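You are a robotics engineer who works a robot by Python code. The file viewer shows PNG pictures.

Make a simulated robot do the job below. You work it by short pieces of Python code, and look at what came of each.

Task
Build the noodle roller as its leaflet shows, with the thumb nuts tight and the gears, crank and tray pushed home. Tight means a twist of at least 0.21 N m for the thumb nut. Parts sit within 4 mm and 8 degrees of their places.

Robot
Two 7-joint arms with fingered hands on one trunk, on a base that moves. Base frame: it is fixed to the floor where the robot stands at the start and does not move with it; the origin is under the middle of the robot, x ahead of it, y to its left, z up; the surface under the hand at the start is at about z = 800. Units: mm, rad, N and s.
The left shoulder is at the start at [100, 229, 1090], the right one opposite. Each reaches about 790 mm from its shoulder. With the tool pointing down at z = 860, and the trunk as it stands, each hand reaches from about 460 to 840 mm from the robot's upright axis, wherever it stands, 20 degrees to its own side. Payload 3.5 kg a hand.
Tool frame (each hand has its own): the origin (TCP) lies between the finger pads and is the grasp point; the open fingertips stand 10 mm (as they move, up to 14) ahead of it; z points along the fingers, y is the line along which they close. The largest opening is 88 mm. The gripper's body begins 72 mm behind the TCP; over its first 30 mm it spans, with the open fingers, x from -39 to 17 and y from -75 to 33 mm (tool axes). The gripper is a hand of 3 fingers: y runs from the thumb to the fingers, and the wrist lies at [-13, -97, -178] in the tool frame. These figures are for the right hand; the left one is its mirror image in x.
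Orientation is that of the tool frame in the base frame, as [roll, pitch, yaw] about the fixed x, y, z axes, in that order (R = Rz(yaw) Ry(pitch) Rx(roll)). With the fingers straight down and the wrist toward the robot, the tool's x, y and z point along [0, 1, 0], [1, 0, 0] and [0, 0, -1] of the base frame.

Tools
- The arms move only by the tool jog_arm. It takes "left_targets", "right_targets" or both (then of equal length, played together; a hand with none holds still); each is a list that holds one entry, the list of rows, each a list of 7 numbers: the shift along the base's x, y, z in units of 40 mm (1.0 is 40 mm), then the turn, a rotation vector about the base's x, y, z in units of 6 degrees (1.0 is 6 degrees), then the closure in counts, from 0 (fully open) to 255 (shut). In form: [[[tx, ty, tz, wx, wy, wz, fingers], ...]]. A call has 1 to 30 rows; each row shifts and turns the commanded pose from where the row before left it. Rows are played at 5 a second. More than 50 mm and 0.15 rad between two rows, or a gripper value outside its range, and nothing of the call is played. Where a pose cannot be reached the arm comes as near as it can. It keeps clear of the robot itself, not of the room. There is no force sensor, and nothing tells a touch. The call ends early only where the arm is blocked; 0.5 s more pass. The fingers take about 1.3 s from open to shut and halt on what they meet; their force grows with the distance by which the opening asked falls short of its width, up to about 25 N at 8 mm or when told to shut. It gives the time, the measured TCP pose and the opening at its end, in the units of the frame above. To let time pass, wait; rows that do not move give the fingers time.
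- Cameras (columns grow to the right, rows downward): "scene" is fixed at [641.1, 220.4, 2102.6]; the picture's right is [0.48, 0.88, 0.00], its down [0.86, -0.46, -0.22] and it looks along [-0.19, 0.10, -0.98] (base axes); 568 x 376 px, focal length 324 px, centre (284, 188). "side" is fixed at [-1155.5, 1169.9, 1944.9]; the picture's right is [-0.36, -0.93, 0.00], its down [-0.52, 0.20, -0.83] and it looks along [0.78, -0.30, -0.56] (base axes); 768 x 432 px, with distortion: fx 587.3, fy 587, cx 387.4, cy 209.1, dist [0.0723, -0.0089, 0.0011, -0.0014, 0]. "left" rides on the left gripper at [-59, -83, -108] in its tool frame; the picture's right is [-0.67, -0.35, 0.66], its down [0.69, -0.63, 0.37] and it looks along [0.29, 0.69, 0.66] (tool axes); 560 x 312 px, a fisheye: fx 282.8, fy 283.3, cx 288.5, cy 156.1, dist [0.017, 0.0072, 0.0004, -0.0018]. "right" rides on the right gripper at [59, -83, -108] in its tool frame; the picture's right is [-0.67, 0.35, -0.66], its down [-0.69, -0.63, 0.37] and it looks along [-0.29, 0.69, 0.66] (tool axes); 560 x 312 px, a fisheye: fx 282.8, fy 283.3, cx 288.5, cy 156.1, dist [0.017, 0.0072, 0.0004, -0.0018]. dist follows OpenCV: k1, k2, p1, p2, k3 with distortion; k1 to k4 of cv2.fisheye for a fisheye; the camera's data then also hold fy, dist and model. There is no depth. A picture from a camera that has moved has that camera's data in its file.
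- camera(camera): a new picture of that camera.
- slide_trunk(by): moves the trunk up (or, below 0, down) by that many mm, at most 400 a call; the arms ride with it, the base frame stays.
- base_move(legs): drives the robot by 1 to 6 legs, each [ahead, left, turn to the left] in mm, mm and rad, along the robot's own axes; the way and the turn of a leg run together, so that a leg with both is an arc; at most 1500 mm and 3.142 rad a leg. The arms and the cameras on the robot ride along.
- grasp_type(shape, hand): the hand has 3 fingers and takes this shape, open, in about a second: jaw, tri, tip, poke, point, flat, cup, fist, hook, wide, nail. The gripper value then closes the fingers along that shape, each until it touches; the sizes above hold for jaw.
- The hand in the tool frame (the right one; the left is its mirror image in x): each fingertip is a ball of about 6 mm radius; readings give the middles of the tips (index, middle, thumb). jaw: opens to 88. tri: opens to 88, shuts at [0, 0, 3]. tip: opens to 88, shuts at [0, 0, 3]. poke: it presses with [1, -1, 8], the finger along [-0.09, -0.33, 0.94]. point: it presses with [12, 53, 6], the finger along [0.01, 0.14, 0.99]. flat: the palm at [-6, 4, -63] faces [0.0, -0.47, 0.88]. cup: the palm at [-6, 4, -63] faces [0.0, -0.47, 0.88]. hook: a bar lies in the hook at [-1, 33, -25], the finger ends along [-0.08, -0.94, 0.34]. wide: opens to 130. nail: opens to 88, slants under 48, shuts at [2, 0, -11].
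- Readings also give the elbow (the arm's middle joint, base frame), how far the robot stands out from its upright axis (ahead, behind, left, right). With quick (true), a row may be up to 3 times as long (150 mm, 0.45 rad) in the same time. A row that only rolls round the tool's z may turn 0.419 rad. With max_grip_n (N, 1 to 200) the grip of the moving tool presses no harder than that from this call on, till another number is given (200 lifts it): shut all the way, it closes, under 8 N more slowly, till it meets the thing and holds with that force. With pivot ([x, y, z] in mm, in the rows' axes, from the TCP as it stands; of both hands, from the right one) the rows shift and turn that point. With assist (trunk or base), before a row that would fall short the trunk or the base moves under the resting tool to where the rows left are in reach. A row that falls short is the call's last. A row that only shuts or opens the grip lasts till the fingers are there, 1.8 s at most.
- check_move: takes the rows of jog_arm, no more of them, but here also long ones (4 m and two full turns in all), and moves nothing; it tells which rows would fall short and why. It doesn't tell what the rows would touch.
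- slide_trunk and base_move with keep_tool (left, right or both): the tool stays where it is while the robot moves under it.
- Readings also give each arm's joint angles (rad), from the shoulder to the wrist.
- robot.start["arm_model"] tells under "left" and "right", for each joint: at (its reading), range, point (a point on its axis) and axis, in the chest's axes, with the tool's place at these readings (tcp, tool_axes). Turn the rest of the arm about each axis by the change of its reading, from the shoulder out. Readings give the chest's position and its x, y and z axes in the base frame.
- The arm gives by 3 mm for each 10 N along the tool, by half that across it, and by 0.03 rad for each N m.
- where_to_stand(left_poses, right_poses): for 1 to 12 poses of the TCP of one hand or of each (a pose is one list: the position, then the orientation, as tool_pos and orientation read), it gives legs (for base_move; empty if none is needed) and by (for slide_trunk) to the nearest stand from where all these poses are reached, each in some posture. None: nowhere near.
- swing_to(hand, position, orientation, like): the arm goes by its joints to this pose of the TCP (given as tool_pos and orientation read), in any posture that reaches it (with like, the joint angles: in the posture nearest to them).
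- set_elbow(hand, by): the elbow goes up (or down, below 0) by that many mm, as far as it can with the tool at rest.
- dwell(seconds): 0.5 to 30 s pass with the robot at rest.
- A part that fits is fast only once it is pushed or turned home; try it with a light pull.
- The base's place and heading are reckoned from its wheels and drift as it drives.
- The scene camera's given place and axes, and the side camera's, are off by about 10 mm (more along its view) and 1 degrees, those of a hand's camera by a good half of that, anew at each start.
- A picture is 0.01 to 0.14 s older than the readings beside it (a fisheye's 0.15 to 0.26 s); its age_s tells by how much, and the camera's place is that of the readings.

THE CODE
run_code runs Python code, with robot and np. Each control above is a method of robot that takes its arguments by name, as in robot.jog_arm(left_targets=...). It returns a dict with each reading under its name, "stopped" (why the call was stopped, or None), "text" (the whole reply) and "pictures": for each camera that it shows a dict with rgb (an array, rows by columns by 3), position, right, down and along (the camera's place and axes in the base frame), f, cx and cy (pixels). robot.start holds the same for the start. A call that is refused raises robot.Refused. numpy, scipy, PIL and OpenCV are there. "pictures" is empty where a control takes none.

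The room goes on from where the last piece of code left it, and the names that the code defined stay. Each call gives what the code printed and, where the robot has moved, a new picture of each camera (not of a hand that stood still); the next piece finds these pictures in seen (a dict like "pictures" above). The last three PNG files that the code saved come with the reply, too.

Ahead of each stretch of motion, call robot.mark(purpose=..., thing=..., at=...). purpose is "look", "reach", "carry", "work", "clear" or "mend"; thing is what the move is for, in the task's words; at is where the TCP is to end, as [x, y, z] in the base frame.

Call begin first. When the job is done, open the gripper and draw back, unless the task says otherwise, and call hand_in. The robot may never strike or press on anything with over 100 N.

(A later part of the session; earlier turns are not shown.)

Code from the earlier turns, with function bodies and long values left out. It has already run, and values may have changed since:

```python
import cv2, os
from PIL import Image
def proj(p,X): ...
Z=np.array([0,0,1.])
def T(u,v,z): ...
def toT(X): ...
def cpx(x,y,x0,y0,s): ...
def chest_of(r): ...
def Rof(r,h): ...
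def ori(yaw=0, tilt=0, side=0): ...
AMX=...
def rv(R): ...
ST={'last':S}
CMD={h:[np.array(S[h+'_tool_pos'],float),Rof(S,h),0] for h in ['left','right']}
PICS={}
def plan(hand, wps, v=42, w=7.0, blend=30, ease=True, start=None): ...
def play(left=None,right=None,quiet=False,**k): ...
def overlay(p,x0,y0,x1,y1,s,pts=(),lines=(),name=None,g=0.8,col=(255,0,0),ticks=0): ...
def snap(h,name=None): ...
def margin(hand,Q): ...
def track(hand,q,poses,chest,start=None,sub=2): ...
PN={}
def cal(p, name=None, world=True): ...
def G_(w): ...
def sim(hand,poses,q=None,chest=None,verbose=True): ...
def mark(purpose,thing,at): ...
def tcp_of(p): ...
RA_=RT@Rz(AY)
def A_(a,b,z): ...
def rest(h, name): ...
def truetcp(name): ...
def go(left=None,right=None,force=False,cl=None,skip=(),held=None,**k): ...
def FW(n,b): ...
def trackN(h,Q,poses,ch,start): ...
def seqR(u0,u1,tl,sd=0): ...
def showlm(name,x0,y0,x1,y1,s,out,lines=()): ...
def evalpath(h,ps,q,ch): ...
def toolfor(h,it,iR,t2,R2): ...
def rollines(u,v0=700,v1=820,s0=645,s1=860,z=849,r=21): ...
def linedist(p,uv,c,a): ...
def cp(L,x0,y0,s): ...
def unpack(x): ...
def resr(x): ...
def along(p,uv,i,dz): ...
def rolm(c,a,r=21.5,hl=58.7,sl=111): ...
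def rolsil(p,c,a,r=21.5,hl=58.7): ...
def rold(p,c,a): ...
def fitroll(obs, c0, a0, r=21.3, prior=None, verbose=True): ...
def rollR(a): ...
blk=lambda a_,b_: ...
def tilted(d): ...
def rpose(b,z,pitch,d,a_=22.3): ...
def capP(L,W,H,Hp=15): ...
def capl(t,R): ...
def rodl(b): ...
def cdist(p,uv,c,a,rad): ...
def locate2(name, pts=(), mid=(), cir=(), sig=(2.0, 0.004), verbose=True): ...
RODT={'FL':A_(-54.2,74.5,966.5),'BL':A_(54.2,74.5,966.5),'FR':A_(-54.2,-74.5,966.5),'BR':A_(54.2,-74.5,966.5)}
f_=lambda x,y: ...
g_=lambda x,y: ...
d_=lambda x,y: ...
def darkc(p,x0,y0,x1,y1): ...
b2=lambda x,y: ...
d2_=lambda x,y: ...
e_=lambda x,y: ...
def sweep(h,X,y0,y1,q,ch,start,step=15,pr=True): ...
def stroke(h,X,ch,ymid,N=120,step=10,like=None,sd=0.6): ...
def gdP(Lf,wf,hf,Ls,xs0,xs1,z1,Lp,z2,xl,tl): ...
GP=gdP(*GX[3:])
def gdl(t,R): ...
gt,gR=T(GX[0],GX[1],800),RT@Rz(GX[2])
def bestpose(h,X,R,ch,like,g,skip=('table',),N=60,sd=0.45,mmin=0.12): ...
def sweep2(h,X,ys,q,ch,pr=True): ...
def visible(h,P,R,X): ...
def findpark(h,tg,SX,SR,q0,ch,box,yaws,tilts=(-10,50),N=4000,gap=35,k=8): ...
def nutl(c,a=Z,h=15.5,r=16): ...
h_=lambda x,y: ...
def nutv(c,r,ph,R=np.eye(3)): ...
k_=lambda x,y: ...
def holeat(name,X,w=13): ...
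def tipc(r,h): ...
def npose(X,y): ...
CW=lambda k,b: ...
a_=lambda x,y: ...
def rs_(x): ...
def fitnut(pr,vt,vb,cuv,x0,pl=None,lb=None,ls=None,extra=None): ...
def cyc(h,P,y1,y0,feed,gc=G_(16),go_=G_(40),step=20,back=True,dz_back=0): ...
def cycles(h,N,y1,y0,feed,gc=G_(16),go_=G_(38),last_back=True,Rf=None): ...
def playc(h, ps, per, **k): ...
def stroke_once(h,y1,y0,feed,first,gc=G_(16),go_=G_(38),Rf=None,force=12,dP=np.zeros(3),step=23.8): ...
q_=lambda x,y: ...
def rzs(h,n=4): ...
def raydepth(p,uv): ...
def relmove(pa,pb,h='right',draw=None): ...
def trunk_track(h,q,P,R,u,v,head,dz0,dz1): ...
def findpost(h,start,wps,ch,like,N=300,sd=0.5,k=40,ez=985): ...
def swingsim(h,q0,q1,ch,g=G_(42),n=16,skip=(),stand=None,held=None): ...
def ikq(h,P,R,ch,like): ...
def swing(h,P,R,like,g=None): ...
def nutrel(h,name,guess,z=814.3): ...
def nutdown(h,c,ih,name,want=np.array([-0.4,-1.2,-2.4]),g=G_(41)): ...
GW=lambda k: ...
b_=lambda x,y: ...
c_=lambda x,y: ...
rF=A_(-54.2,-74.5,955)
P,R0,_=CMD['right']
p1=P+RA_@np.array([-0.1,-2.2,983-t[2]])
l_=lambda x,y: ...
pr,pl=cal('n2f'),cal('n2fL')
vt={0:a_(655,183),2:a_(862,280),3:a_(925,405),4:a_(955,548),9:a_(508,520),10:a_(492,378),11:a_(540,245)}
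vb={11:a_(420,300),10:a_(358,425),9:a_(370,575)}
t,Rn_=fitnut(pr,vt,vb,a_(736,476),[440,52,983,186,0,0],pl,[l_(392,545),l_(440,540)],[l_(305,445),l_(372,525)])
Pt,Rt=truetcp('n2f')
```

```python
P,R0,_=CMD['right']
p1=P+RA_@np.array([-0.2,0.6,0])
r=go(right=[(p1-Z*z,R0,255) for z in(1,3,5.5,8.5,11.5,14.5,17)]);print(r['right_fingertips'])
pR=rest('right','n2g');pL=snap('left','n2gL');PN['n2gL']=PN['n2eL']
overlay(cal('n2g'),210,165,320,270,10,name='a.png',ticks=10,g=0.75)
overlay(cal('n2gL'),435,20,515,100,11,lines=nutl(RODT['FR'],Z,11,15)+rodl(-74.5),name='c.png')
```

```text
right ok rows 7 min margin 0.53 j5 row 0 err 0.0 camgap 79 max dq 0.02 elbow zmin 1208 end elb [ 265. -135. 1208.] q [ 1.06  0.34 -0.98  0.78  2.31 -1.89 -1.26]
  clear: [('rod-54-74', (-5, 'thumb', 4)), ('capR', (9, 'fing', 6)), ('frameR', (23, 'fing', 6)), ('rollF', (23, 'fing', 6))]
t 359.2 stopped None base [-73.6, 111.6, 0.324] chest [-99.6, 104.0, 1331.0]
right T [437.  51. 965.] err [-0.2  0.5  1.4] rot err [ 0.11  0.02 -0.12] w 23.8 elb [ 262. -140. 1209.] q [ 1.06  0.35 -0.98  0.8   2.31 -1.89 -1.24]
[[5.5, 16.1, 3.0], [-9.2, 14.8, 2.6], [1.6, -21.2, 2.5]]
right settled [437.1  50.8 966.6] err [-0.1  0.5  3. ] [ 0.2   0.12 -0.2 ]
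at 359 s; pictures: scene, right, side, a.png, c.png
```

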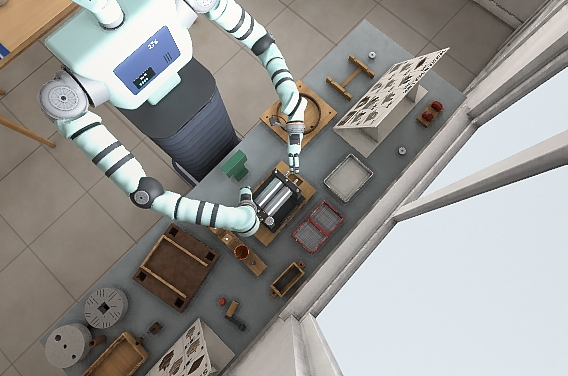

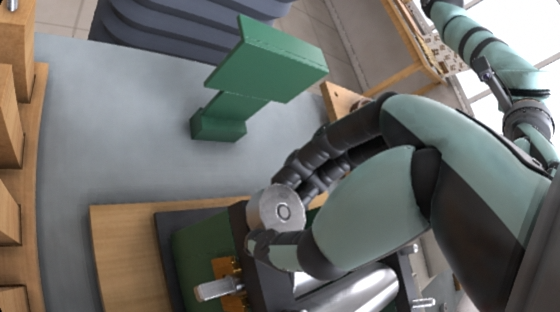

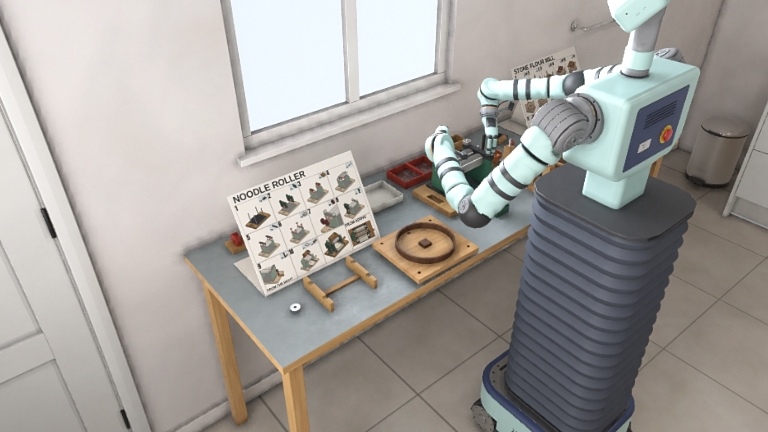

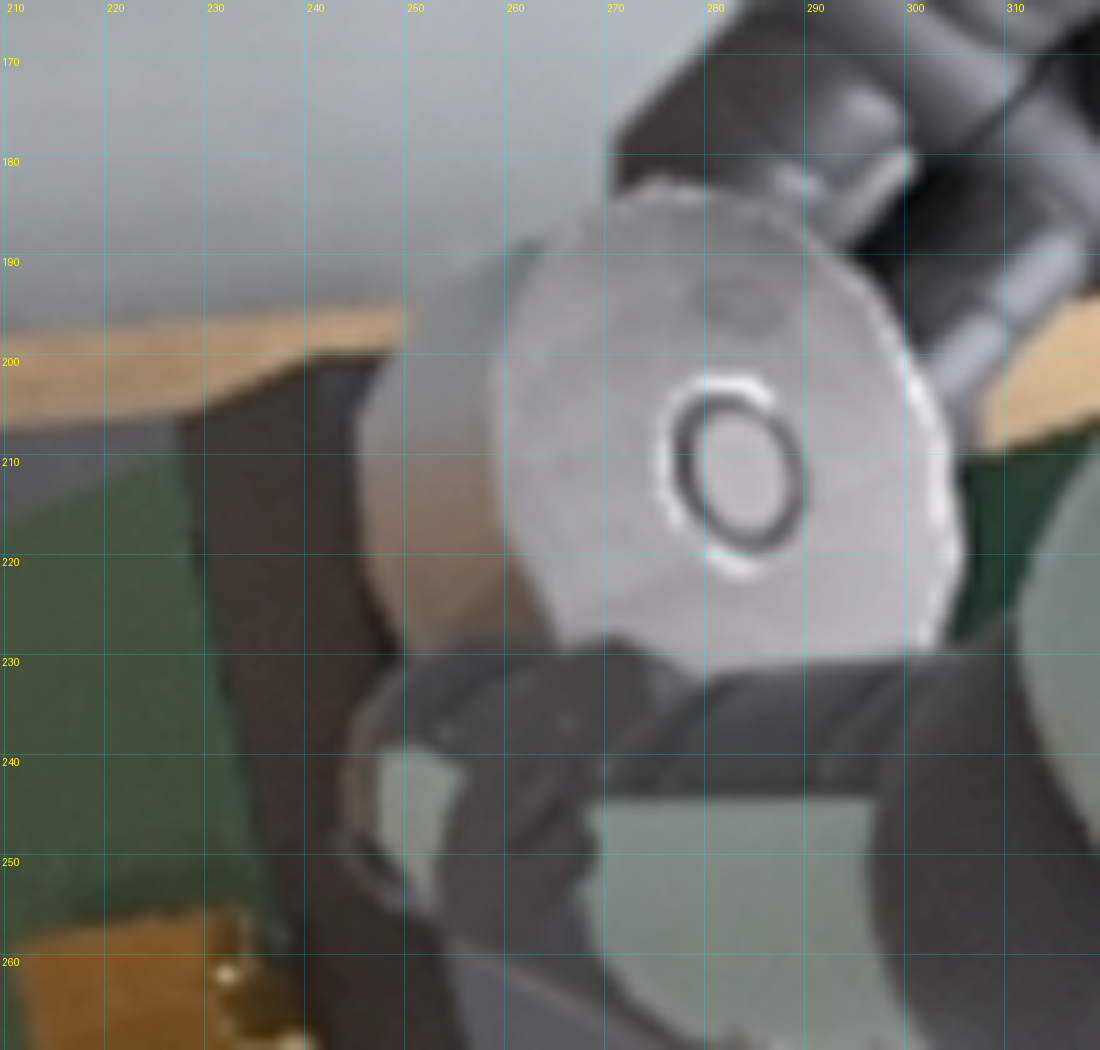

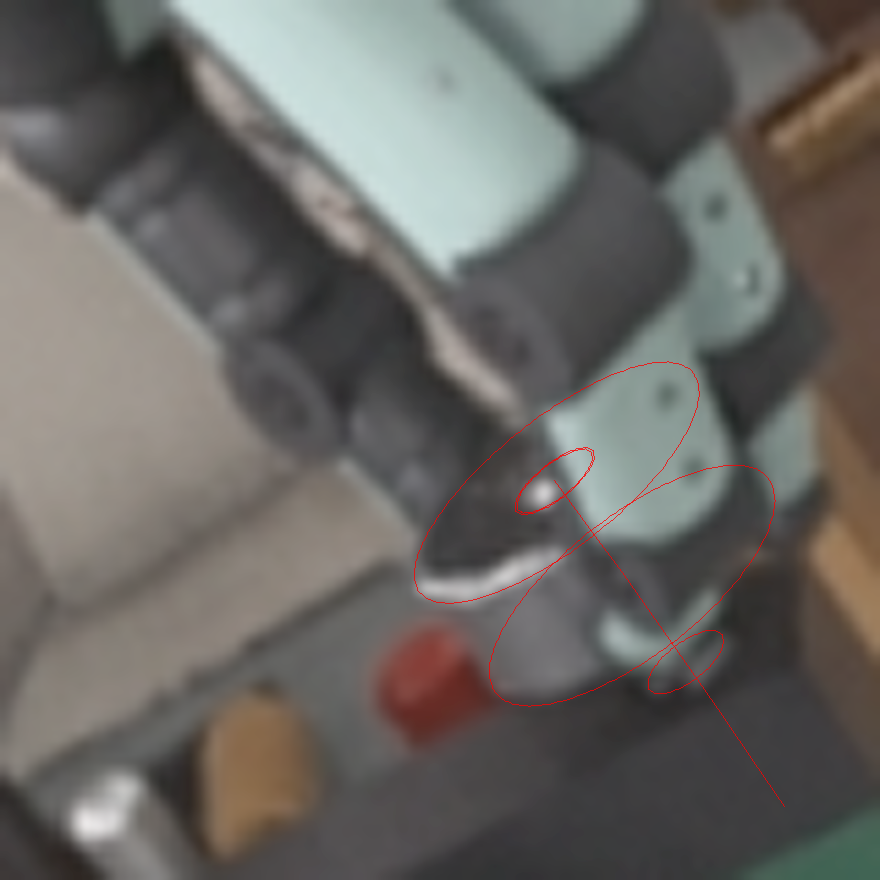

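```python
def report(h,r):
    F=np.array(r[h+'_fingertips']);sx=1 if h=='right' else -1
    print('t',r['time_s'],'err',toT(np.array(r[h+'_tool_pos'])-CMD[h][0]).round(1),'rz %.2f'%np.degrees(rv(Rof(r,h)@CMD[h][1].T))[2],'w',r[h+'_width'],'tips x',F[:,0],tipc(r,h),'q',np.round(r[h+'_joint angles'],2),r['stopped'])
    return (F[0,0]+F[1,0])/2+2*sx-F[2,0]
def turn(h,y0,feed,force,g=G_(16),dP=np.zeros(3),step=23.8,back=None,dB=np.zeros(3),go_=G_(38)):
    # optional: open, wind back to yaw 'back', close ; then turn clockwise to y0
    P=CMD[h][0].copy();ya=ST['yaw'];ps=[]
    if back is not None:
        nb=int(np.ceil((back-ya)/23.8));ps+=[(P,ori(ya),go_)]+[(P+dB*k/nb,ori(y),go_) for k,y in enumerate(np.linspace(ya,back,nb+1)) if k];P=P+dB;ya=back;ps+=[(P,ori(ya),g)]
    n=int(np.ceil((ya-y0)/step));ps+=[(P+(dP-Z*feed)*k/n,ori(y),g) for k,y in enumerate(np.linspace(ya,y0,n+1)) if k]
    tr=track(h,ST['last'][h+'_joint angles'],ps,chest_of(ST['last']),sub=4);Q=np.array([a[0] for a in tr]);m=margin(h,Q)[0].min()
    if m<0.06 or max(a[2] for a in tr)>1: sim(h,ps);raise RuntimeError('stroke not ok %.2f'%m)
    r=play(**{h:ps},quiet=True,max_grip_n=force);ST['yaw']=y0
    return report(h,r),r
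mark('work','thumb nut',RODT['FR']-Z*7)
ST['yaw']=135
d,r=turn('right',-65,0.7,12,g=255,dP=T(2.0,-1.0,0),step=17)
pR=snap('right','n2h');ims=[pR]
for i in range(3):
    d,r=turn('right',-65,0.65,12,back=135);ims.append(snap('right'))
    if d>2.5: break
def sheet(ims,name,x0=220,n=4): Image.fromarray(np.vstack([np.hstack([cv2.resize(q['rgb'][160:270,x0:x0+110],None,fx=3,fy=3,interpolation=cv2.INTER_CUBIC) for q in (ims+[ims[-1]]*8)[j*n:j*n+n]]) for j in range((len(ims)+n-1)//n)])).save(name)
sheet(ims,'a.png')
```

```text
t 362.1 err [-1.9  0.1  2.2] rz -0.04 w 23.2 tips x [ 5.5 -9.3  0.3] (array([-1.6, -1.2]), 18.6) q [ 0.62 -0.09 -0.5   1.31  0.59 -2.53  2.64] None
t 368.5 err [1.4 0.6 0.4] rz 0.25 w 22.5 tips x [  4.8 -10.   -0.3] (array([-2.8, -0.7]), 18.6) q [ 0.68 -0.   -0.62  1.3   0.82 -2.59  2.8 ] None
right NOT OK rows 20 min margin -0.15 j7 row 19 err 0.1 camgap 87 max dq 1.02 elbow zmin 1108 end elb [ 244. -115. 1172.] q [ 0.96  0.25 -1.12  1.3   1.41 -2.48  3.15]
Traceback (most recent call last):
  File "code257", line 20, in <module>
    d,r=turn('right',-65,0.65,12,back=135);ims.append(snap('right'))
        ~~~~^^^^^^^^^^^^^^^^^^^^^^^^^^^^^^
  File "code257", line 12, in turn
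    if m<0.06 or max(a[2] for a in tr)>1: sim(h,ps);raise RuntimeError('stroke not ok %.2f'%m)
                                                    ^^^^^^^^^^^^^^^^^^^^^^^^^^^^^^^^^^^^^^^^^^
RuntimeError: stroke not ok -0.02
at 369 s; pictures: scene, right, side
```

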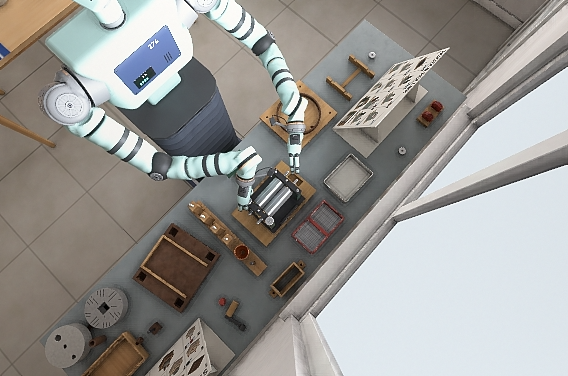

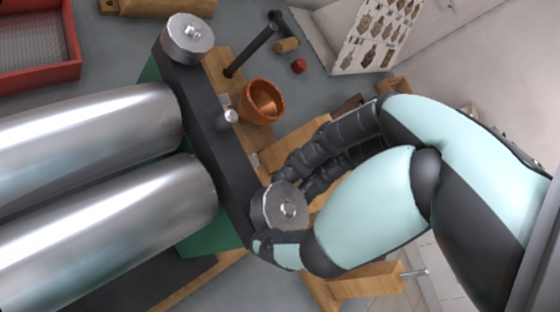

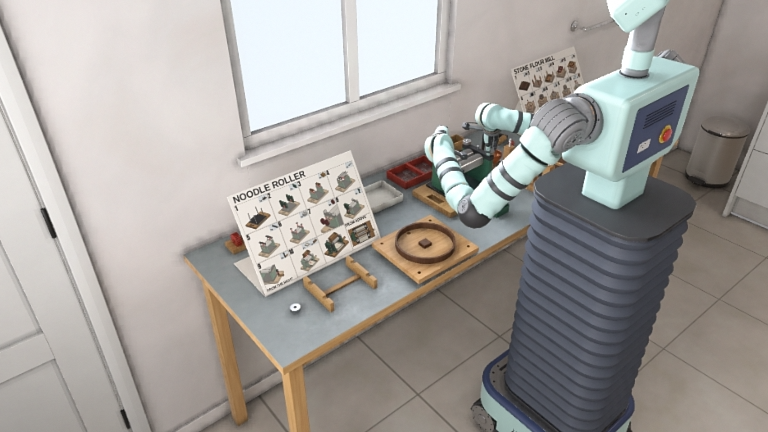

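```python
import inspect
def simturn(h,q,ya,cyc,P=None,step=23.8):
    P=CMD[h][0] if P is None else P;out=[]
    for back,y0 in cyc:
        nb=int(np.ceil((back-ya)/23.8));ps=[(P,ori(y),200) for y in np.linspace(ya,back,nb+1)]
        n=int(np.ceil((back-y0)/step));ps+=[(P,ori(y),200) for y in np.linspace(back,y0,n+1)]
        tr=track(h,q,ps,chest_of(ST['last']),sub=4);Q=np.array([a[0] for a in tr]);M,J=margin(h,Q);i=M.argmin()
        q=Q[-1];ya=y0;out.append((round(M[i],2),J[i],i,round(max(a[2] for a in tr),1),q.round(2)))
    return out
q0=ST['last']['right_joint angles']
print(AMX['right']['rng'])
for back,y0 in[(135,-55),(135,-50),(135,-40),(150,-45),(120,-55)]:
    print(back,y0)
    for o in simturn('right',q0,-65,[(back,y0)]*6): print('   ',o)
```

```text
[[-1.15192  2.96706]
 [-0.40143  2.56563]
 [-2.56563  2.56563]
 [ 0.03491  2.51327]
 [-2.86234  2.86234]
 [-2.86234  2.86234]
 [-3.00197  3.00197]]
135 -55
    (np.float64(0.16), np.int64(7), np.int64(18), np.float64(0.0), array([ 0.81,  0.22, -0.95,  1.39,  1.12, -2.45,  2.85]))
    (np.float64(0.03), np.int64(7), np.int64(17), np.float64(0.0), array([ 0.99,  0.32, -1.21,  1.4 ,  1.34, -2.32,  2.97]))
    (np.float64(0.0), np.int64(7), np.int64(17), np.float64(0.0), array([ 1.07,  0.35, -1.32,  1.4 ,  1.41, -2.24,  3.  ]))
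    (np.float64(-0.0), np.int64(7), np.int64(17), np.float64(0.0), array([ 1.07,  0.35, -1.32,  1.4 ,  1.41, -2.23,  3.  ]))
    (np.float64(-0.0), np.int64(7), np.int64(0), np.float64(0.0), array([ 1.07,  0.35, -1.32,  1.4 ,  1.41, -2.23,  3.  ]))
    (np.float64(-0.0), np.int64(7), np.int64(17), np.float64(0.0), array([ 1.07,  0.35, -1.32,  1.4 ,  1.41, -2.23,  3.  ]))
135 -50
    (np.float64(0.21), np.int64(7), np.int64(0), np.float64(0.0), array([ 0.82,  0.26, -0.98,  1.44,  1.09, -2.37,  2.75]))
    (np.float64(0.13), np.int64(7), np.int64(17), np.float64(0.1), array([ 0.98,  0.35, -1.21,  1.44,  1.28, -2.26,  2.87]))
    (np.float64(0.08), np.int64(7), np.int64(17), np.float64(0.0), array([ 1.12,  0.39, -1.4 ,  1.44,  1.38, -2.13,  2.93]))
    (np.float64(-1.39), np.int64(5), np.int64(17), np.float64(0.0), array([ 1.92, -0.85, -3.71,  1.42,  4.25, -0.61,  1.24]))
    (np.float64(-1.54), np.int64(5), np.int64(1), np.float64(0.1), array([ 1.93, -0.84, -3.69,  1.42,  4.23, -0.6 ,  1.25]))
    (np.float64(-1.46), np.int64(5), np.int64(1), np.float64(0.0), array([ 1.95, -0.82, -3.65,  1.42,  4.17, -0.58,  1.27]))
135 -40
    (np.float64(0.21), np.int64(7), np.int64(0), np.float64(0.0), array([ 0.83,  0.34, -1.05,  1.52,  1.03, -2.22,  2.57]))
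    (np.float64(0.32), np.int64(5), np.int64(8), np.float64(0.0), array([ 0.97,  0.4 , -1.24,  1.52,  1.17, -2.13,  2.67]))
    (np.float64(0.25), np.int64(5), np.int64(8), np.float64(0.1), array([ 1.08,  0.44, -1.38,  1.52,  1.25, -2.03,  2.73]))
    (np.float64(0.24), np.int64(5), np.int64(8), np.float64(0.1), array([ 1.07,  0.43, -1.37,  1.52,  1.24, -2.04,  2.73]))
    (np.float64(0.24), np.int64(5), np.int64(8), np.float64(0.1), array([ 1.06,  0.43, -1.36,  1.52,  1.24, -2.05,  2.72]))
    (np.float64(0.23), np.int64(5), np.int64(8), np.float64(0.1), array([ 1.07,  0.43, -1.37,  1.52,  1.24, -2.04,  2.73]))
150 -45
    (np.float64(0.21), np.int64(7), np.int64(0), np.float64(0.0), array([ 0.82,  0.3 , -1.02,  1.48,  1.06, -2.3 ,  2.66]))
    (np.float64(0.23), np.int64(7), np.int64(19), np.float64(0.1), array([ 0.97,  0.38, -1.22,  1.48,  1.22, -2.2 ,  2.77]))
    (np.float64(0.18), np.int64(7), np.int64(19), np.float64(0.0), array([ 1.07,  0.41, -1.35,  1.49,  1.3 , -2.11,  2.82]))
    (np.float64(0.17), np.int64(5), np.int64(9), np.float64(0.0), array([ 1.07,  0.41, -1.35,  1.49,  1.3 , -2.11,  2.82]))
    (np.float64(0.17), np.int64(5), np.int64(9), np.float64(0.0), array([ 1.07,  0.41, -1.35,  1.49,  1.3 , -2.11,  2.82]))
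    (np.float64(0.17), np.int64(5), np.int64(9), np.float64(0.0), array([ 1.07,  0.41, -1.35,  1.49,  1.3 , -2.11,  2.82]))
120 -55
    (np.float64(0.16), np.int64(7), np.int64(17), np.float64(0.0), array([ 0.81,  0.22, -0.94,  1.39,  1.11, -2.45,  2.84]))
    (np.float64(0.04), np.int64(7), np.int64(17), np.float64(0.0), array([ 0.97,  0.31, -1.17,  1.4 ,  1.32, -2.34,  2.96]))
    (np.float64(-0.01), np.int64(7), np.int64(17), np.float64(0.1), array([ 1.11,  0.36, -1.37,  1.4 ,  1.43, -2.2 ,  3.01]))
    (np.float64(-1.28), np.int64(5), np.int64(17), np.float64(0.1), array([ 1.92, -0.82, -3.69,  1.38,  4.15, -0.67,  1.42]))
    (np.float64(-1.38), np.int64(5), np.int64(1), np.float64(0.1), array([ 1.13,  0.36, -1.4 ,  1.4 ,  1.45, -2.17,  3.01]))
    (np.float64(-1.39), np.int64(5), np.int64(16), np.float64(0.0), array([ 1.89, -0.84, -3.74,  1.38,  4.2 , -0.69,  1.4 ]))
at 369 s; pictures: none, as the robot has not moved
```

```python
mark('work','thumb nut',CMD['right'][0]-Z*2.5)
tot=400
for k in range(4):
    d,r=turn('right',-45,0.6,12,back=148);tot+=193;print(tot,'d',round(d,1))
    if d>2.5 or r['stopped']: break
rest('right','fr3');snap('left','fr3l')
```

```text
t 374.6 err [-0.7 -0.6 -1.1] rz 0.18 w 23.4 tips x [  6.6 -10.2  -1.5] (array([-1.3,  0.4]), 18.4) q [ 0.7   0.21 -0.84  1.49  0.88 -2.34  2.51] None
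593 d 1.7
t 380.8 err [-0.4  0.4 -0.4] rz -0.27 w 24.7 tips x [ 4.  -8.7 -1.5] (array([-1.4,  0.3]), 18.3) q [ 0.71  0.22 -0.86  1.49  0.9  -2.33  2.54] None
786 d 1.2
t 387.3 err [ 0.7  0.7 -1.6] rz 0.18 w 23.6 tips x [ 4.9 -9.3 -0.1] (array([0.3, 0.1]), 18.3) q [ 0.71  0.21 -0.86  1.49  0.88 -2.34  2.53] None
979 d -0.1
t 394.0 err [ 0.7  1.2 -0.7] rz 0.18 w 24.2 tips x [ 4.9 -9.3  1.4] (array([ 0.4, -0.5]), 18.9) q [ 0.71  0.22 -0.86  1.48  0.9  -2.33  2.53] None
1172 d -1.6
right settled [439.9  50.3 959.6] err [ 0.7  1.  -0.3] [-0.03  0.28  0.21]
at 394 s; pictures: scene, right, side
```

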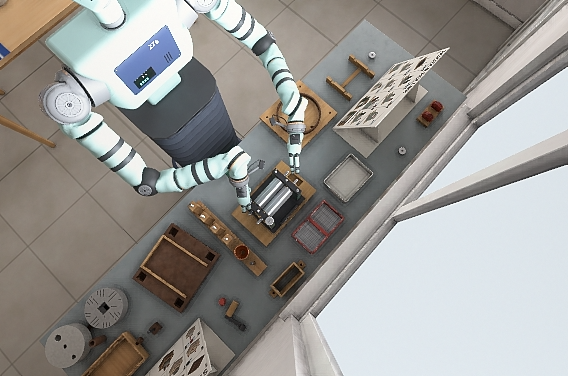

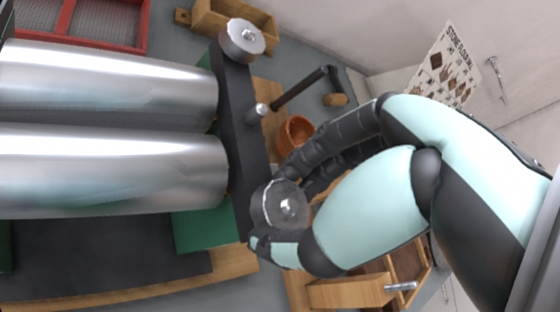

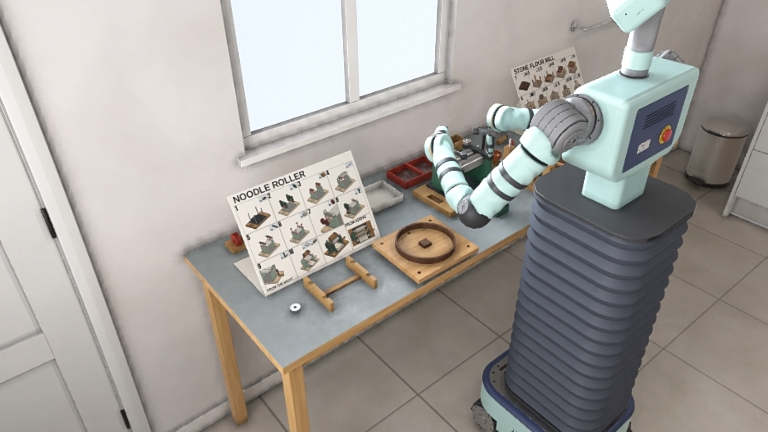

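```python
overlay(cal('fr3l'),370,0,560,260,4,name='a.png')
overlay(cal('fr3'),200,0,380,280,4,name='b.png')
```

```text
at 394 s; pictures: a.png, b.png
```

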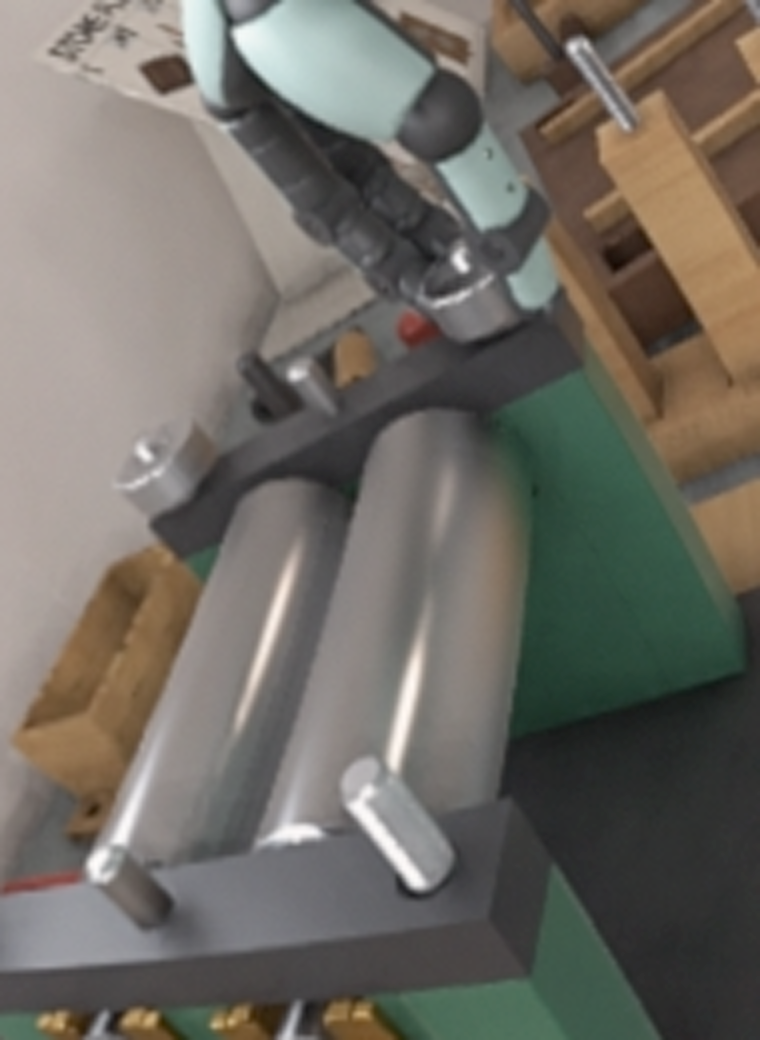

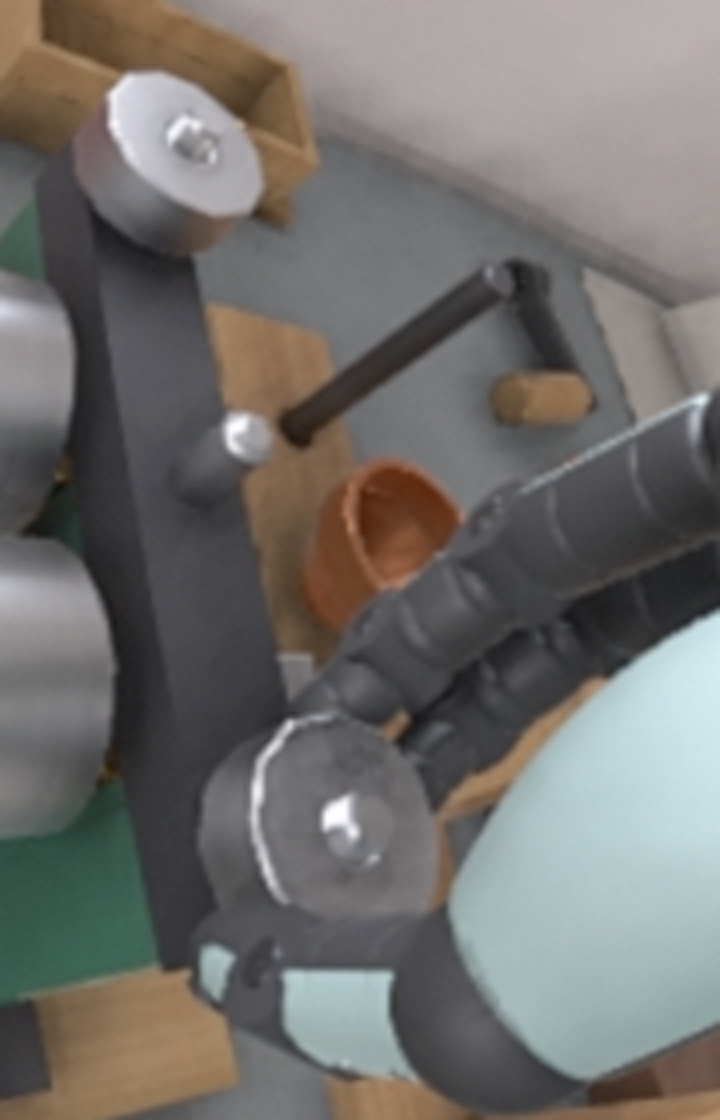

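```python
for k in range(2):
    d,r=turn('right',-45,0.4,12,back=148);tot+=193;print(tot,'d',round(d,1))
    if d>2.5 or r['stopped']: break
rest('right','fr4');snap('left','fr4l')
overlay(cal('fr4l'),380,40,540,150,7,name='a.png')
overlay(cal('fr4'),200,0,380,280,4,name='b.png')
```

```text
t 400.3 err [-0.5 -0.3 -1.7] rz -0.16 w 21.6 tips x [  4.9 -10.6   0. ] (array([-0.8,  0.6]), 18.2) q [ 0.68  0.19 -0.81  1.48  0.83 -2.33  2.48] None
1365 d -0.8
t 406.6 err [-0.  -0.6 -1.3] rz 0.07 w 21.9 tips x [ 4.9 -8.5 -2. ] (array([ 0.6, -0. ]), 18.4) q [ 0.69  0.2  -0.83  1.48  0.85 -2.33  2.5 ] None
1558 d 2.2
right settled [438.5  48.8 959.5] err [-0.7 -0.6  0.4] [-0.03  0.18  0.02]
at 407 s; pictures: scene, side, a.png, b.png
```

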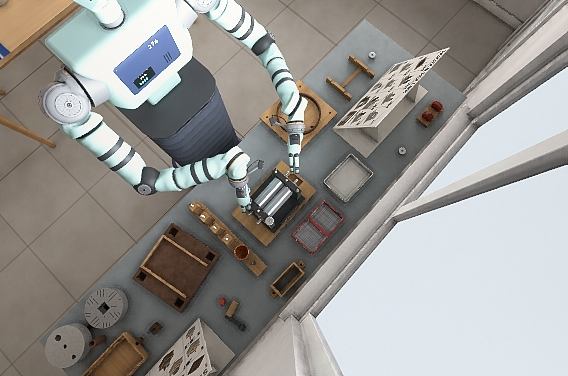

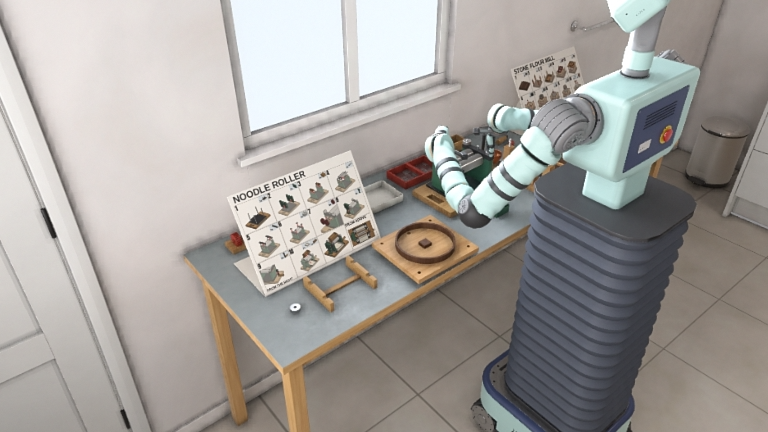

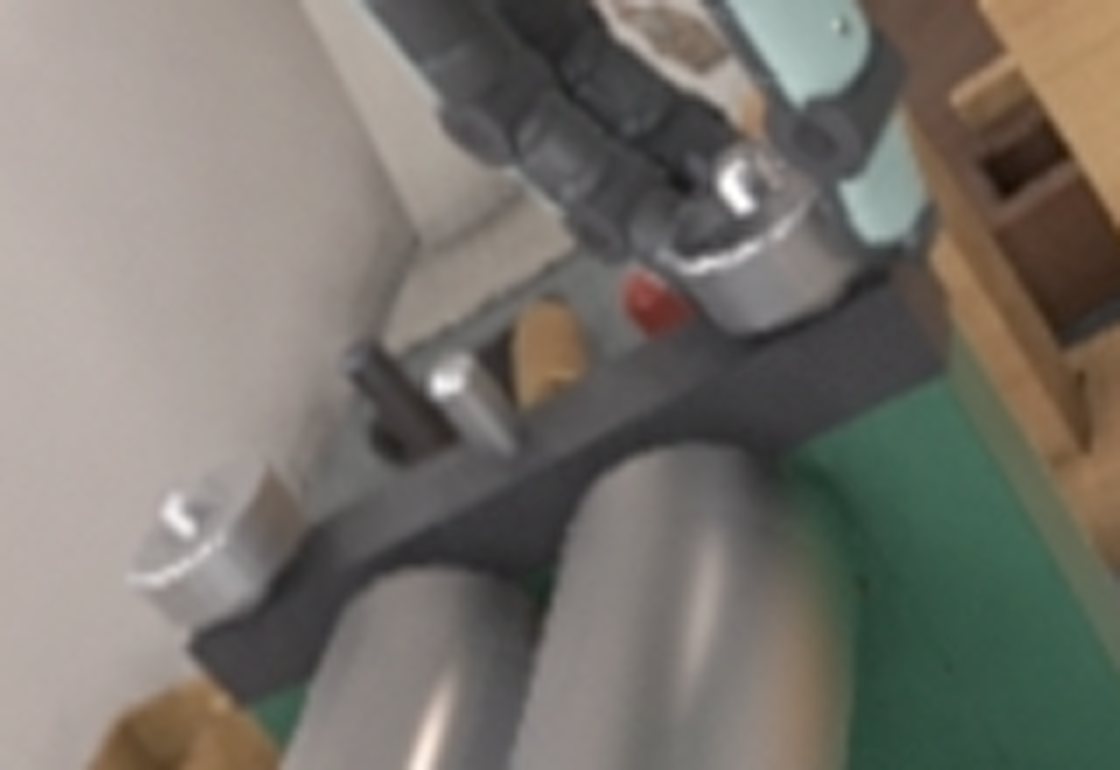

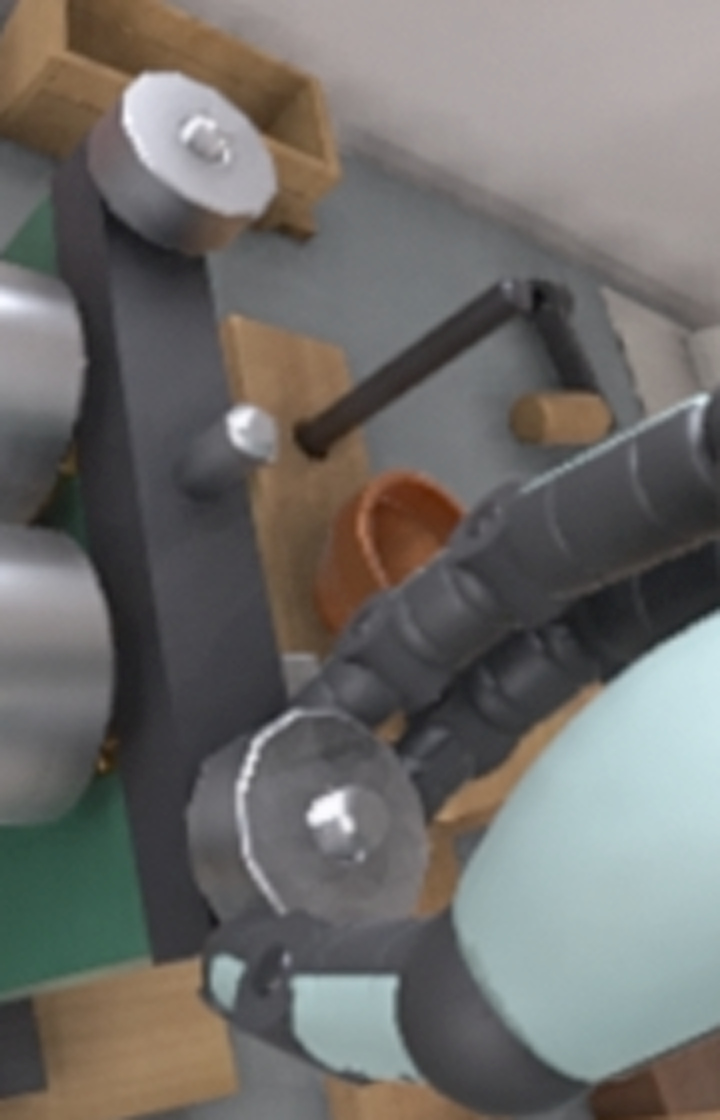

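```python
relmove(PICS['fr3'],PICS['fr4'])
print([k for k in PICS if k.startswith('fr') or k.startswith('br') or k.startswith('n')])
print(ST['last']['right_fingertips'])
```

```text
n 107 med res 0.20 dP [-0.76 -1.24 -0.57] drot [ 0.42 -0.08  1.97] sd 0.017
['n1a', 'n1aL', 'n1b', 'n1c', 'n1d', 'n1e', 'n1f', 'n1g', 'n1h', 'n1hL', 'n1i', 'n1iL', 'n1j', 'n1jL', 'n1k', 'n1kL', 'n1l', 'n1lL', 'n1m', 'n1mL', 'n1n', 'n1nL', 'n1o', 'n1oL', 'n1p', 'n1pL', 'n1q0', 'n1q1', 'n1rL', 'n1r', 'n1s1', 'n1s2', 'n1s1b', 'n2a', 'n2b', 'n2c', 'n2d', 'n2e', 'n2eL', 'n2f', 'n2fL', 'n2g', 'n2gL', 'n2h', 'fr3', 'fr3l', 'fr4', 'fr4l']
[[4.9, 17.9, 2.4], [-8.5, 16.0, 2.9], [-2.0, -18.3, 2.7]]
at 407 s; pictures: none, as the robot has not moved
```

```python
snap('right','fr4b');relmove(PICS['fr4'],PICS['fr4b'])
for n in['fr3','fr4','fr4b']: print(n,PICS[n].get('age_s'),tcp_of(PICS[n])[0].round(1),np.degrees(rv(tcp_of(PICS[n])[1]@ori(-45).T)).round(2))
for a,b in[('n1s1','n1s2'),('n1s1','n1s1b'),('n1r','n1s1')]:
    try: print(a,b,[np.degrees(rv(tcp_of(PICS[n])[1]@ori(0).T)).round(2) for n in (a,b)]);relmove(PICS[a],PICS[b])
    except Exception as e: print(e)
```

```text
n 127 med res 0.01 dP [ 0.01 -0.01 -0.01] drot [-0.  0. -0.] sd 0.0
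fr3 0.164 [400.5 188.8 959.6] [-0.12  0.26  0.21]
fr4 0.158 [399.7 186.9 959.5] [-0.09  0.16  0.02]
fr4b 0.158 [399.7 186.9 959.5] [-0.09  0.16  0.02]
n1s1 n1s2 [array([ 0.08, -0.36, -7.93]), array([-0.05, -0.29, -8.15])]
n 107 med res 0.16 dP [-1.06  0.04  0.38] drot [-0.07  0.02 -0.91] sd 0.016
n1s1 n1s1b [array([ 0.08, -0.36, -7.93]), array([ 0.08, -0.36, -7.93])]
n 142 med res 0.02 dP [-0.   -0.01 -0.  ] drot [ 0. -0.  0.] sd 0.001
n1r n1s1 [array([ -0.05,  -0.36, -43.04]), array([ 0.08, -0.36, -7.93])]
Singular matrix
at 407 s; pictures: none, as the robot has not moved
```

```python
d,r=turn('right',-8,0,200,g=255,step=8,back=32);print(d)
rest('right','fr5');snap('left','fr5l')
overlay(cal('fr5'),200,100,380,280,5,name='b.png')
```

```text
t 410.9 err [-0.4  0.7 -0.8] rz -0.09 w 15.7 tips x [ 6.8 -9.4 -4.1] (array([-0.9,  0.6]), 14.5) q [ 0.77  0.51 -1.06  1.7   0.81 -1.72  1.88] None
4.799999999999999
right settled [438.6  48.6 958. ] err [-0.6 -0.8 -1.1] [ 0.11  0.04 -0.06]
at 411 s; pictures: scene, right, side, b.png
```

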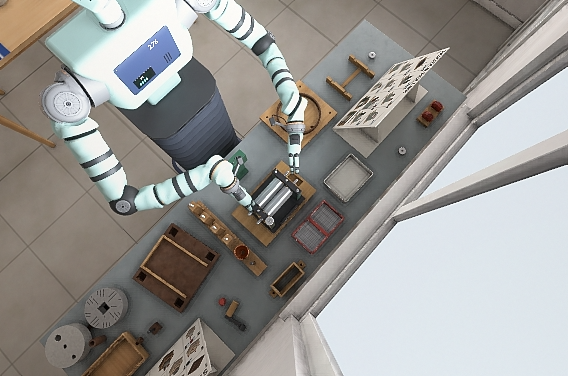

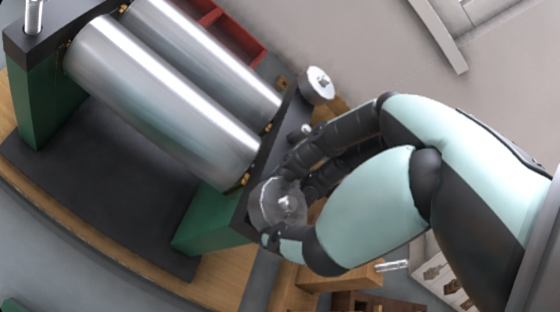

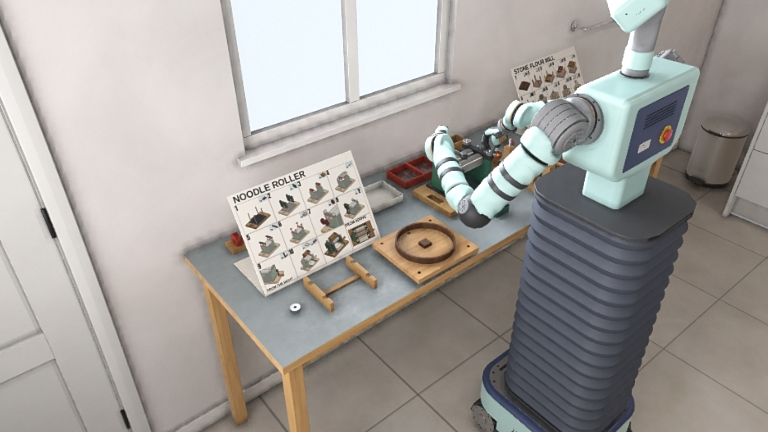

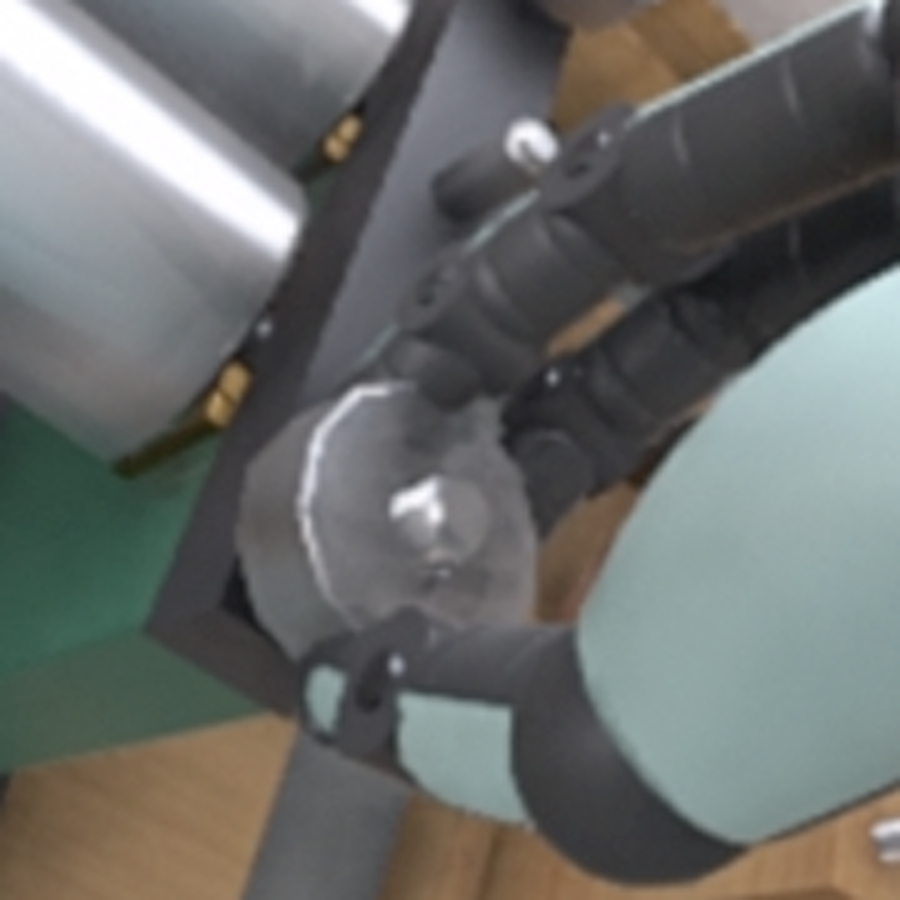

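```python
for n in['n1r','n1s1','n1s2','fr5']: print(n,PICS[n]['r']['right_fingertips'],PICS[n]['r']['right_width'],toT(np.array(PICS[n]['r']['right_tool_pos'])).round(1))
overlay(cal('fr5l'),420,20,540,130,8,name='a.png')
overlay(cal('n1s1'),200,100,380,280,5,name='b.png')
```

```text
n1r [[6.3, 24.3, 4.5], [-10.3, 25.4, 3.8], [-0.4, -25.9, 1.4]] 36.9 [547.4  51.5 960.9]
n1s1 [[8.1, 14.4, 2.7], [-9.3, 15.8, 3.1], [-7.8, -15.6, 0.8]] 17.8 [547.4  51.  958.9]
n1s2 [[4.9, 25.0, 2.8], [-8.9, 25.0, 4.1], [-1.0, -26.5, 2.6]] 39.0 [547.5  50.3 958.1]
fr5 [[6.8, 12.9, 3.1], [-9.4, 12.3, 1.2], [-4.1, -13.5, 1.9]] 15.7 [438.7  50.2 958.3]
at 411 s; pictures: a.png, b.png
```

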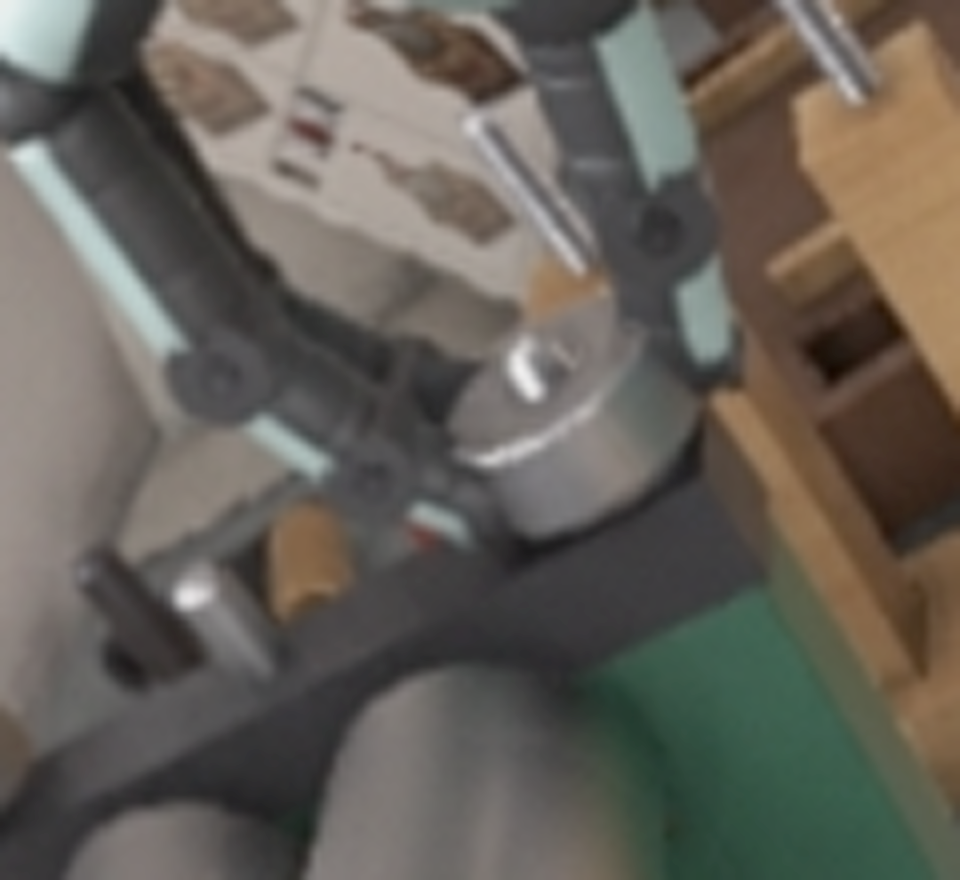

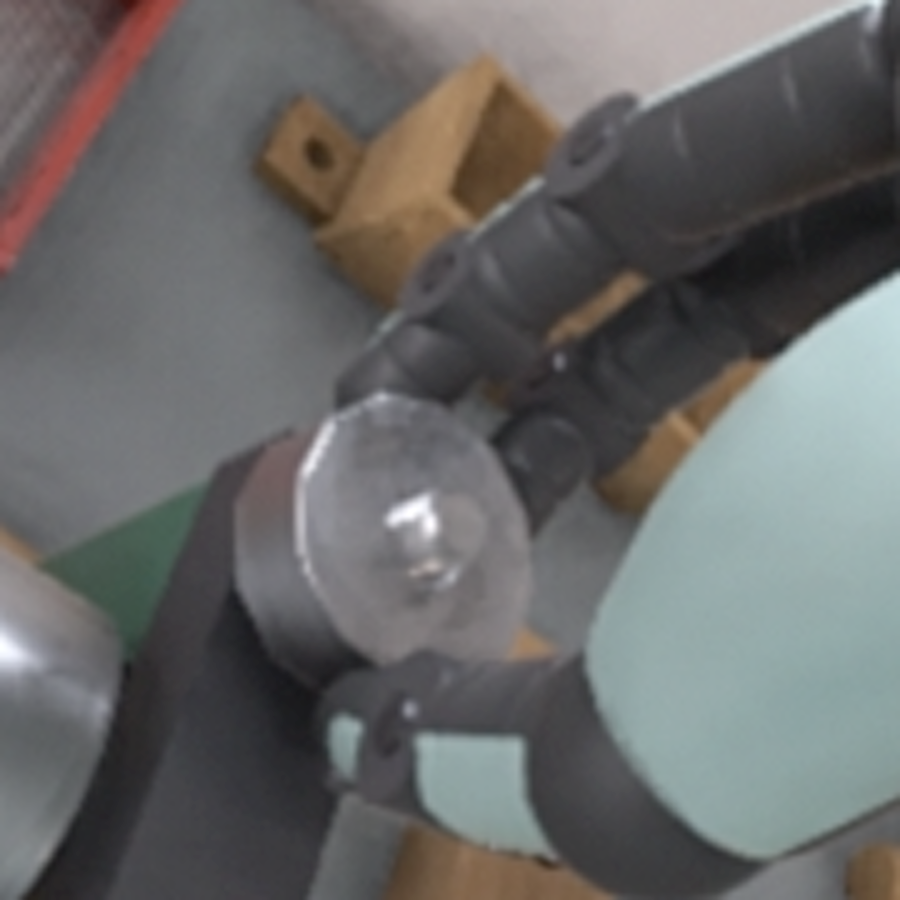

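```python
d,r=turn('right',-32,0,200,g=255,step=8);print(d,r['right_fingertips'])
rest('right','fr6');snap('left','fr6l')
overlay(cal('fr6l'),420,20,540,130,8,name='a.png')
overlay(cal('fr6'),200,100,380,280,5,name='b.png')
```

```text
t 412.0 err [-0.7 -3.  -1.6] rz 0.25 w 14.2 tips x [ 9.8 -8.9 -2.2] (array([1.7, 0.7]), 14.4) q [ 0.73  0.34 -0.96  1.58  0.86 -2.12  2.31] None
4.65 [[9.8, 12.6, 2.9], [-8.9, 10.5, 1.7], [-2.2, -13.2, 0.8]]
right settled [437.9  48.  959.2] err [-1.3 -1.3  0.2] [-0.18 -0.06  0.3 ]
at 412 s; pictures: scene, right, side, a.png, b.png
```

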